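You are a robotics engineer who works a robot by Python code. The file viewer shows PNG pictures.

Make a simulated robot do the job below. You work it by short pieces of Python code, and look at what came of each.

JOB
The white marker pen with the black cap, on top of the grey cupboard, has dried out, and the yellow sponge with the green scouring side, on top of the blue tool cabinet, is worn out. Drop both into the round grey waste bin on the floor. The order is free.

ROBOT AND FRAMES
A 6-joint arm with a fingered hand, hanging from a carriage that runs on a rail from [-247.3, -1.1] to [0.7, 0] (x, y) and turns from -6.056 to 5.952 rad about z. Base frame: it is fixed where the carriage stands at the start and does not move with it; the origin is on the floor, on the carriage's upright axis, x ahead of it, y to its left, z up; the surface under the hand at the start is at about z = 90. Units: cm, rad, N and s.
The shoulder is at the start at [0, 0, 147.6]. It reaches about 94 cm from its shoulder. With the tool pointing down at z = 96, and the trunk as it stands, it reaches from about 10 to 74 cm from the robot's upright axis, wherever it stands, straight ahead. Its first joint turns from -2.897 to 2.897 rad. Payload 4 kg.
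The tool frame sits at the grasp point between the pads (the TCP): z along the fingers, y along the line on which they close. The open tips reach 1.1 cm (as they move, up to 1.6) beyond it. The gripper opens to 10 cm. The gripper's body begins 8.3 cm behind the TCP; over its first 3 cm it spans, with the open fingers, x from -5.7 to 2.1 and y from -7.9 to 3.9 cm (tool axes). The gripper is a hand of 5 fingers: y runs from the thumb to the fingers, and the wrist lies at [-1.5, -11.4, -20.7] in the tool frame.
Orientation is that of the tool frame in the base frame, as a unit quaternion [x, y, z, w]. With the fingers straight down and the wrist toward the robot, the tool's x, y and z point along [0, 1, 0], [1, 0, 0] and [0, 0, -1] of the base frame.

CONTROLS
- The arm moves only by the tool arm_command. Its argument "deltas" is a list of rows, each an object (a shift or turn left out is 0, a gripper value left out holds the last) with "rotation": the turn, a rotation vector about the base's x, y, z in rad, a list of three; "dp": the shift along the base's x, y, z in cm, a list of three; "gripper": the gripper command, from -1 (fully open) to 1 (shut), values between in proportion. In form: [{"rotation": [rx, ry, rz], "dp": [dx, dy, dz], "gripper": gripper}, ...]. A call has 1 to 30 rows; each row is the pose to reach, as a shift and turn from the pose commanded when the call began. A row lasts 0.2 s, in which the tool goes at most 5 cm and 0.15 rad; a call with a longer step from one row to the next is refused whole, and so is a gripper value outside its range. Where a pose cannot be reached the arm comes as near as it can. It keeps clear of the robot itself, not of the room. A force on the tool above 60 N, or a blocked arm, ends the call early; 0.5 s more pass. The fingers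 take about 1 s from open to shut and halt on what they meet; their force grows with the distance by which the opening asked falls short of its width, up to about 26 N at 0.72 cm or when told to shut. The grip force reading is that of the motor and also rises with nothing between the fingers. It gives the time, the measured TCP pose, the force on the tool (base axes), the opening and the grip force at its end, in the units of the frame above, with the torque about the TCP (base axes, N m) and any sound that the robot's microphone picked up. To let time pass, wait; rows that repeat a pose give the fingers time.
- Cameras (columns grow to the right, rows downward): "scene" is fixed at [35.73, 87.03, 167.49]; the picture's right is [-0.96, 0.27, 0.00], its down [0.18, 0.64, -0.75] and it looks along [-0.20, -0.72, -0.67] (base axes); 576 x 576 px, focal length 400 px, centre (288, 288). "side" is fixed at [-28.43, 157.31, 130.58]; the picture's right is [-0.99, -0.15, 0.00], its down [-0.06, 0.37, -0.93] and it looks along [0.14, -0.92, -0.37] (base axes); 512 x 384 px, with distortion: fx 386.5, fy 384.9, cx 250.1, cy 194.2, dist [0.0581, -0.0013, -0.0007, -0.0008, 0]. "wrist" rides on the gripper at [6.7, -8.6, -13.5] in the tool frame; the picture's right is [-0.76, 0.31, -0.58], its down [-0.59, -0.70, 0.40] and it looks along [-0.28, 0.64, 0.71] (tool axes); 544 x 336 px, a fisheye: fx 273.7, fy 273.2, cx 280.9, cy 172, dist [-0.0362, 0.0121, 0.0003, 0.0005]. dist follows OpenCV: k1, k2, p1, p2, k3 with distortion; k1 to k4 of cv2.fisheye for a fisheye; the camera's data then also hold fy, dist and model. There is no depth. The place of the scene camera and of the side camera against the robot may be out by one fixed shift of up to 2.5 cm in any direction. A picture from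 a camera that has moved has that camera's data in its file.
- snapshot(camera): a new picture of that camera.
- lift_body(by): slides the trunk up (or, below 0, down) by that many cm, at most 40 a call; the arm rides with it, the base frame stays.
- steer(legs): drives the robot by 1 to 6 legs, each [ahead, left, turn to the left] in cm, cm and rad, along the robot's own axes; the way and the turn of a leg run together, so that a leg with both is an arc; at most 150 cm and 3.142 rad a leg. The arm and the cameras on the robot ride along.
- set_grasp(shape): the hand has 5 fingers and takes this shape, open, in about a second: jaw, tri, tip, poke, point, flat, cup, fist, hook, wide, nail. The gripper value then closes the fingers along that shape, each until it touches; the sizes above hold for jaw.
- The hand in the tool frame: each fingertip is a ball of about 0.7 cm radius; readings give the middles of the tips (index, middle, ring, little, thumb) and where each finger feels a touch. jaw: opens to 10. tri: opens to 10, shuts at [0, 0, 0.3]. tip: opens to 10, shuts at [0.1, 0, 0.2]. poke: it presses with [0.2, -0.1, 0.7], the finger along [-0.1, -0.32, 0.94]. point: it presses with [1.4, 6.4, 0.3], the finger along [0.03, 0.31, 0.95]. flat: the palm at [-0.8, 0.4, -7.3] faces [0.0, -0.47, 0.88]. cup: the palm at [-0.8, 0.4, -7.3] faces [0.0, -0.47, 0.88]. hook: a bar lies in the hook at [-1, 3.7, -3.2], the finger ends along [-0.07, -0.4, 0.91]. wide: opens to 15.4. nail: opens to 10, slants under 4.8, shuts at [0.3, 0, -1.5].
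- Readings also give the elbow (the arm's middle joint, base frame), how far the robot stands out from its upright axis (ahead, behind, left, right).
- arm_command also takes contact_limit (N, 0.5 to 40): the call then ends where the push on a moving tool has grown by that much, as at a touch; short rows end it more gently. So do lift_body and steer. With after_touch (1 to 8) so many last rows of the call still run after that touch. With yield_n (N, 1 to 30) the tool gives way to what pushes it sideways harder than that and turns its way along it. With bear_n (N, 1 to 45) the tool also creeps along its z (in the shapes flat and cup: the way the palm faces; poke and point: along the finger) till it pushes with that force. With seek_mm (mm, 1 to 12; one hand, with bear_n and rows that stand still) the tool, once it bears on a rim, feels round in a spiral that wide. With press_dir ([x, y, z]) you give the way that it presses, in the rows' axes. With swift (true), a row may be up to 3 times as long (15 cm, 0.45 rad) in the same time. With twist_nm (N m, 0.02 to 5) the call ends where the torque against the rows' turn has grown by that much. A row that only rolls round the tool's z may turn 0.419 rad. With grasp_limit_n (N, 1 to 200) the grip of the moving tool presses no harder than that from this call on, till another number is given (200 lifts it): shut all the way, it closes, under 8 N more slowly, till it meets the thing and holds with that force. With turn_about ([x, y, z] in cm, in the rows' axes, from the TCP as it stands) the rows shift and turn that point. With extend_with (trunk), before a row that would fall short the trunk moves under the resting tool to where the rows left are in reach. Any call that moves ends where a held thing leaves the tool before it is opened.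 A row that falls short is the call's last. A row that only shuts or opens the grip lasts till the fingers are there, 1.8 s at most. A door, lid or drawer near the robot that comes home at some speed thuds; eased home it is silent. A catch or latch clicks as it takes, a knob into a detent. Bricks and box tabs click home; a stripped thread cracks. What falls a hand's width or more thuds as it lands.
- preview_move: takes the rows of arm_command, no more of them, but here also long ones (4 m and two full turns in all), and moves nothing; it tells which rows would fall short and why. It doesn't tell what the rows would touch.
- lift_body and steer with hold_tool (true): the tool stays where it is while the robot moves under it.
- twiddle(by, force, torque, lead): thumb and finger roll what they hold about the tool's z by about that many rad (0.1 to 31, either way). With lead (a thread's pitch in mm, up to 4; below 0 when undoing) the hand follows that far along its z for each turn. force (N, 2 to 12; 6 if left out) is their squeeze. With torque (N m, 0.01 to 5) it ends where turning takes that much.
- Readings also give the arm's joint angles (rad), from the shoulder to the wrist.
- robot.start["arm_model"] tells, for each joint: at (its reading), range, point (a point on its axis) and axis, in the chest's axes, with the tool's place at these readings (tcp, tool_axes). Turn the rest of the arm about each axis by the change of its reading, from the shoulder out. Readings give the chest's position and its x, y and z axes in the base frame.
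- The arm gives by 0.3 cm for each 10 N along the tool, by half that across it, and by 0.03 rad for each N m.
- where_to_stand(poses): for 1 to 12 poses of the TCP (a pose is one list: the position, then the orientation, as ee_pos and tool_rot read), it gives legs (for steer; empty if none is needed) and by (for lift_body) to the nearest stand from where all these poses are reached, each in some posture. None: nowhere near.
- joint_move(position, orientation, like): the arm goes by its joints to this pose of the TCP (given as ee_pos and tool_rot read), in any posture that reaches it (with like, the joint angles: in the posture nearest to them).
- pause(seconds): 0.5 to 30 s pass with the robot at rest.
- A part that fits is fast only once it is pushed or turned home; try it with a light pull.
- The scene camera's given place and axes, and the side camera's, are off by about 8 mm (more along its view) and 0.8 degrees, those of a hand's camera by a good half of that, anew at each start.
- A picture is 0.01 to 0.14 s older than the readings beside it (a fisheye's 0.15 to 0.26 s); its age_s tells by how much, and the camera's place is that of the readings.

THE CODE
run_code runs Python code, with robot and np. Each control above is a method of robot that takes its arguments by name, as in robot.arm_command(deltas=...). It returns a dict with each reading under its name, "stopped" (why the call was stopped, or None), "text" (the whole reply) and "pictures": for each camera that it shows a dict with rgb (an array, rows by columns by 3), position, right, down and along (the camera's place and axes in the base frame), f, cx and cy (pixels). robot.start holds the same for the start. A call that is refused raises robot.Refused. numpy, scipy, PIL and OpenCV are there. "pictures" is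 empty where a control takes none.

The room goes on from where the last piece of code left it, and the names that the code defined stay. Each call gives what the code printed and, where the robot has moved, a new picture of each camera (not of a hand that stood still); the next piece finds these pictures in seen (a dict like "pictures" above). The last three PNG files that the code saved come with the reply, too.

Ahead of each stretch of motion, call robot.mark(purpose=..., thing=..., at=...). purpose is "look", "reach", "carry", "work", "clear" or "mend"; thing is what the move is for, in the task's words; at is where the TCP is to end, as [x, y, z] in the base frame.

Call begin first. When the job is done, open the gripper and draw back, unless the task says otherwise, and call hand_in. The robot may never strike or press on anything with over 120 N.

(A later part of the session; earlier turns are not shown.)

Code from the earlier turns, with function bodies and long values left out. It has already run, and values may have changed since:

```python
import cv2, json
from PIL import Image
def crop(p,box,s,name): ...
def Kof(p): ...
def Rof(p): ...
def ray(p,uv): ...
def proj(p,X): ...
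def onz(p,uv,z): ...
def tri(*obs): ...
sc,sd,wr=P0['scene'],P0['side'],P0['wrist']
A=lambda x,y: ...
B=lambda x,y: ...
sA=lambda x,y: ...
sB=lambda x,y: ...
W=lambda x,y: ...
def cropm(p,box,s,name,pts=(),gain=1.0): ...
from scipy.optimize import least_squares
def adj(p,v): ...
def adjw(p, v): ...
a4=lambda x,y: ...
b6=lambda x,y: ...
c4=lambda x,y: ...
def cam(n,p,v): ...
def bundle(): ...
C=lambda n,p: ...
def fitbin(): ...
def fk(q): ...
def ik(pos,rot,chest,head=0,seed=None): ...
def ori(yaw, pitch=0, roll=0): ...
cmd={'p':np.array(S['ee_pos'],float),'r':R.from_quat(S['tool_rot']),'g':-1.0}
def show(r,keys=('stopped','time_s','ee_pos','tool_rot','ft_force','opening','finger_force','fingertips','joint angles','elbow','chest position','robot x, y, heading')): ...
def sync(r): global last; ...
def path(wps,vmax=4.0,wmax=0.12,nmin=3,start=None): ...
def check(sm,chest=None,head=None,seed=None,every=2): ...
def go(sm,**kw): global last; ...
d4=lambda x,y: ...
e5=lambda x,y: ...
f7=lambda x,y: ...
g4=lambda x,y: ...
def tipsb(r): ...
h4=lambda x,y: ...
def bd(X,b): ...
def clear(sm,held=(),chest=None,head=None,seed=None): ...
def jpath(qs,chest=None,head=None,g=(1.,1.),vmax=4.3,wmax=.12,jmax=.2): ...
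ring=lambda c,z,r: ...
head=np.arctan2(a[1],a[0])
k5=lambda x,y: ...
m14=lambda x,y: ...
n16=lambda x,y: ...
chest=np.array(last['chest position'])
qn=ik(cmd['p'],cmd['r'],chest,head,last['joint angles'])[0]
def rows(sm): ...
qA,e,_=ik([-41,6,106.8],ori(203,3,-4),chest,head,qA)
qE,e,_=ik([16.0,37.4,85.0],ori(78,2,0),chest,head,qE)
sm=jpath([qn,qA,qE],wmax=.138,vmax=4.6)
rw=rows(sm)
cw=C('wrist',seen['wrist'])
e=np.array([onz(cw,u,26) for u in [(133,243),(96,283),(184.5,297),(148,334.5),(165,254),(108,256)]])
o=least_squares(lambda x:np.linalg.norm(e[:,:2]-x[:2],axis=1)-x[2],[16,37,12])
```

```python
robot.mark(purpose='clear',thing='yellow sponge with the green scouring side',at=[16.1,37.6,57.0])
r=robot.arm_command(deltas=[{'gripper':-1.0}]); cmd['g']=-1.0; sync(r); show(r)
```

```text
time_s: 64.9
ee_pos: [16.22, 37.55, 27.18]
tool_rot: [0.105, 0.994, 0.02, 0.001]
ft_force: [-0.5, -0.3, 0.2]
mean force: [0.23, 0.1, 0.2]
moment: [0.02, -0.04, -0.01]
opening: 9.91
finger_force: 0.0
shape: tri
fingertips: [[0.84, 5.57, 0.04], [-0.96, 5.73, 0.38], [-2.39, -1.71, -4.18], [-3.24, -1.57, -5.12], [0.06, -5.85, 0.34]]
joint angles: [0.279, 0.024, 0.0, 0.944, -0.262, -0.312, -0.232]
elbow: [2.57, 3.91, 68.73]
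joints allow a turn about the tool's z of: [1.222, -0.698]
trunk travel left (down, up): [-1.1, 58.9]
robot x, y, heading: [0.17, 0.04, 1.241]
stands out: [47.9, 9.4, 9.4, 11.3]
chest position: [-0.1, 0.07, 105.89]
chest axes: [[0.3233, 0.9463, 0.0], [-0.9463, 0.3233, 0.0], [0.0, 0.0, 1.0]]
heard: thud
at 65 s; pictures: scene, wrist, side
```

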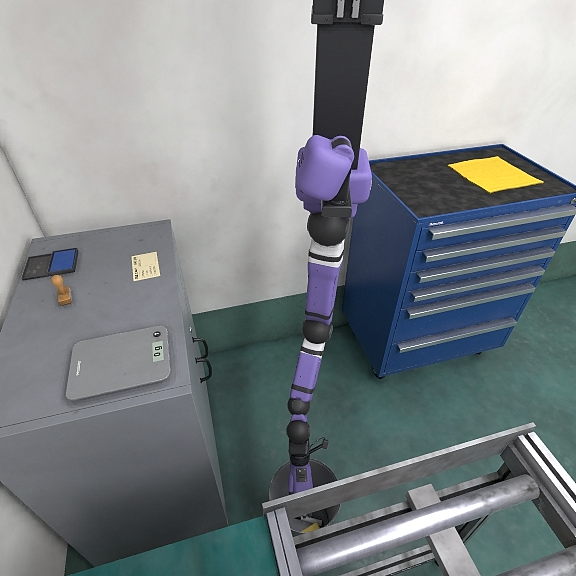

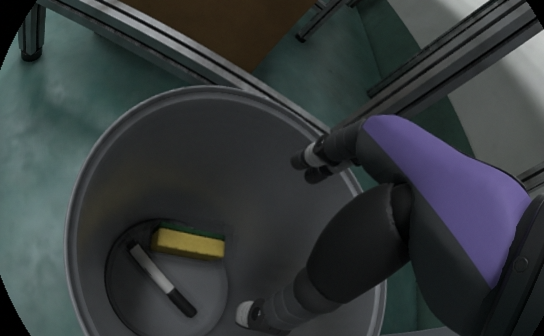

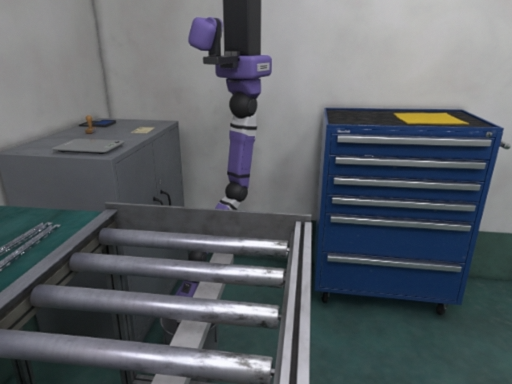

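```python
r=robot.lift_body(by=30); sync(r); show(r)
s=robot.snapshot(camera='scene')['pictures']['scene']
d=cv2.absdiff(cv2.GaussianBlur(s['rgb'],(3,3),0),cv2.GaussianBlur(sc['rgb'],(3,3),0))
Image.fromarray(np.clip(d.astype(int)*4,0,255).astype(np.uint8)).resize((864,864)).save('a.png')
```

```text
time_s: 69.6
ee_pos: [16.13, 37.54, 57.12]
tool_rot: [0.105, 0.994, 0.02, 0.001]
ft_force: [-0.1, -0.2, -0.4]
moment: [0.0, 0.01, -0.01]
opening: 9.87
finger_force: 0.1
shape: tri
fingertips: [[0.84, 5.57, 0.04], [-0.96, 5.73, 0.38], [-2.36, -1.67, -4.05], [-3.34, -1.55, -4.84], [0.06, -5.85, 0.34]]
joint angles: [0.279, 0.021, 0.0, 0.955, -0.264, -0.319, -0.23]
elbow: [2.6, 3.87, 98.21]
trunk travel left (down, up): [-31.1, 28.9]
robot x, y, heading: [0.17, 0.04, 1.241]
stands out: [47.9, 9.4, 9.4, 11.3]
chest position: [-0.01, 0.05, 135.74]
chest axes: [[0.3233, 0.9463, 0.0001], [-0.9463, 0.3233, 0.0], [0.0, -0.0001, 1.0]]
at 70 s; pictures: scene, wrist, side, a.png
```

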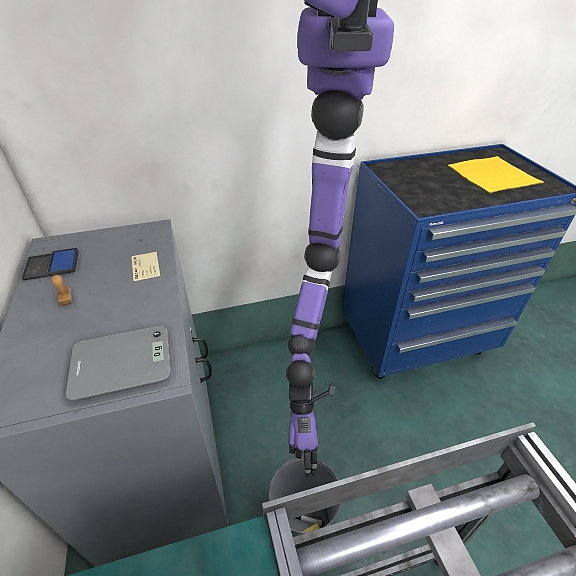

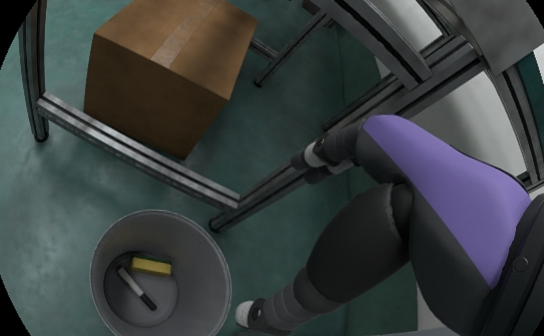

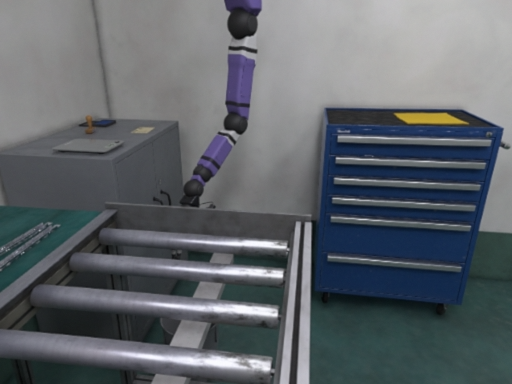

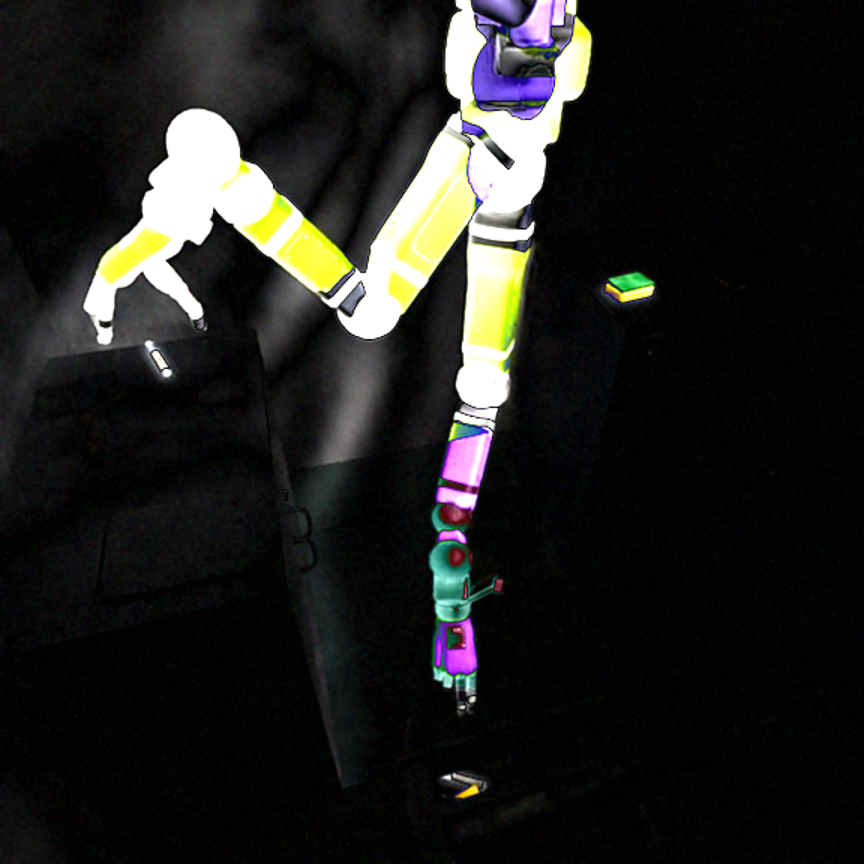

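Request:
hand_in()

```text
Handed in.
```

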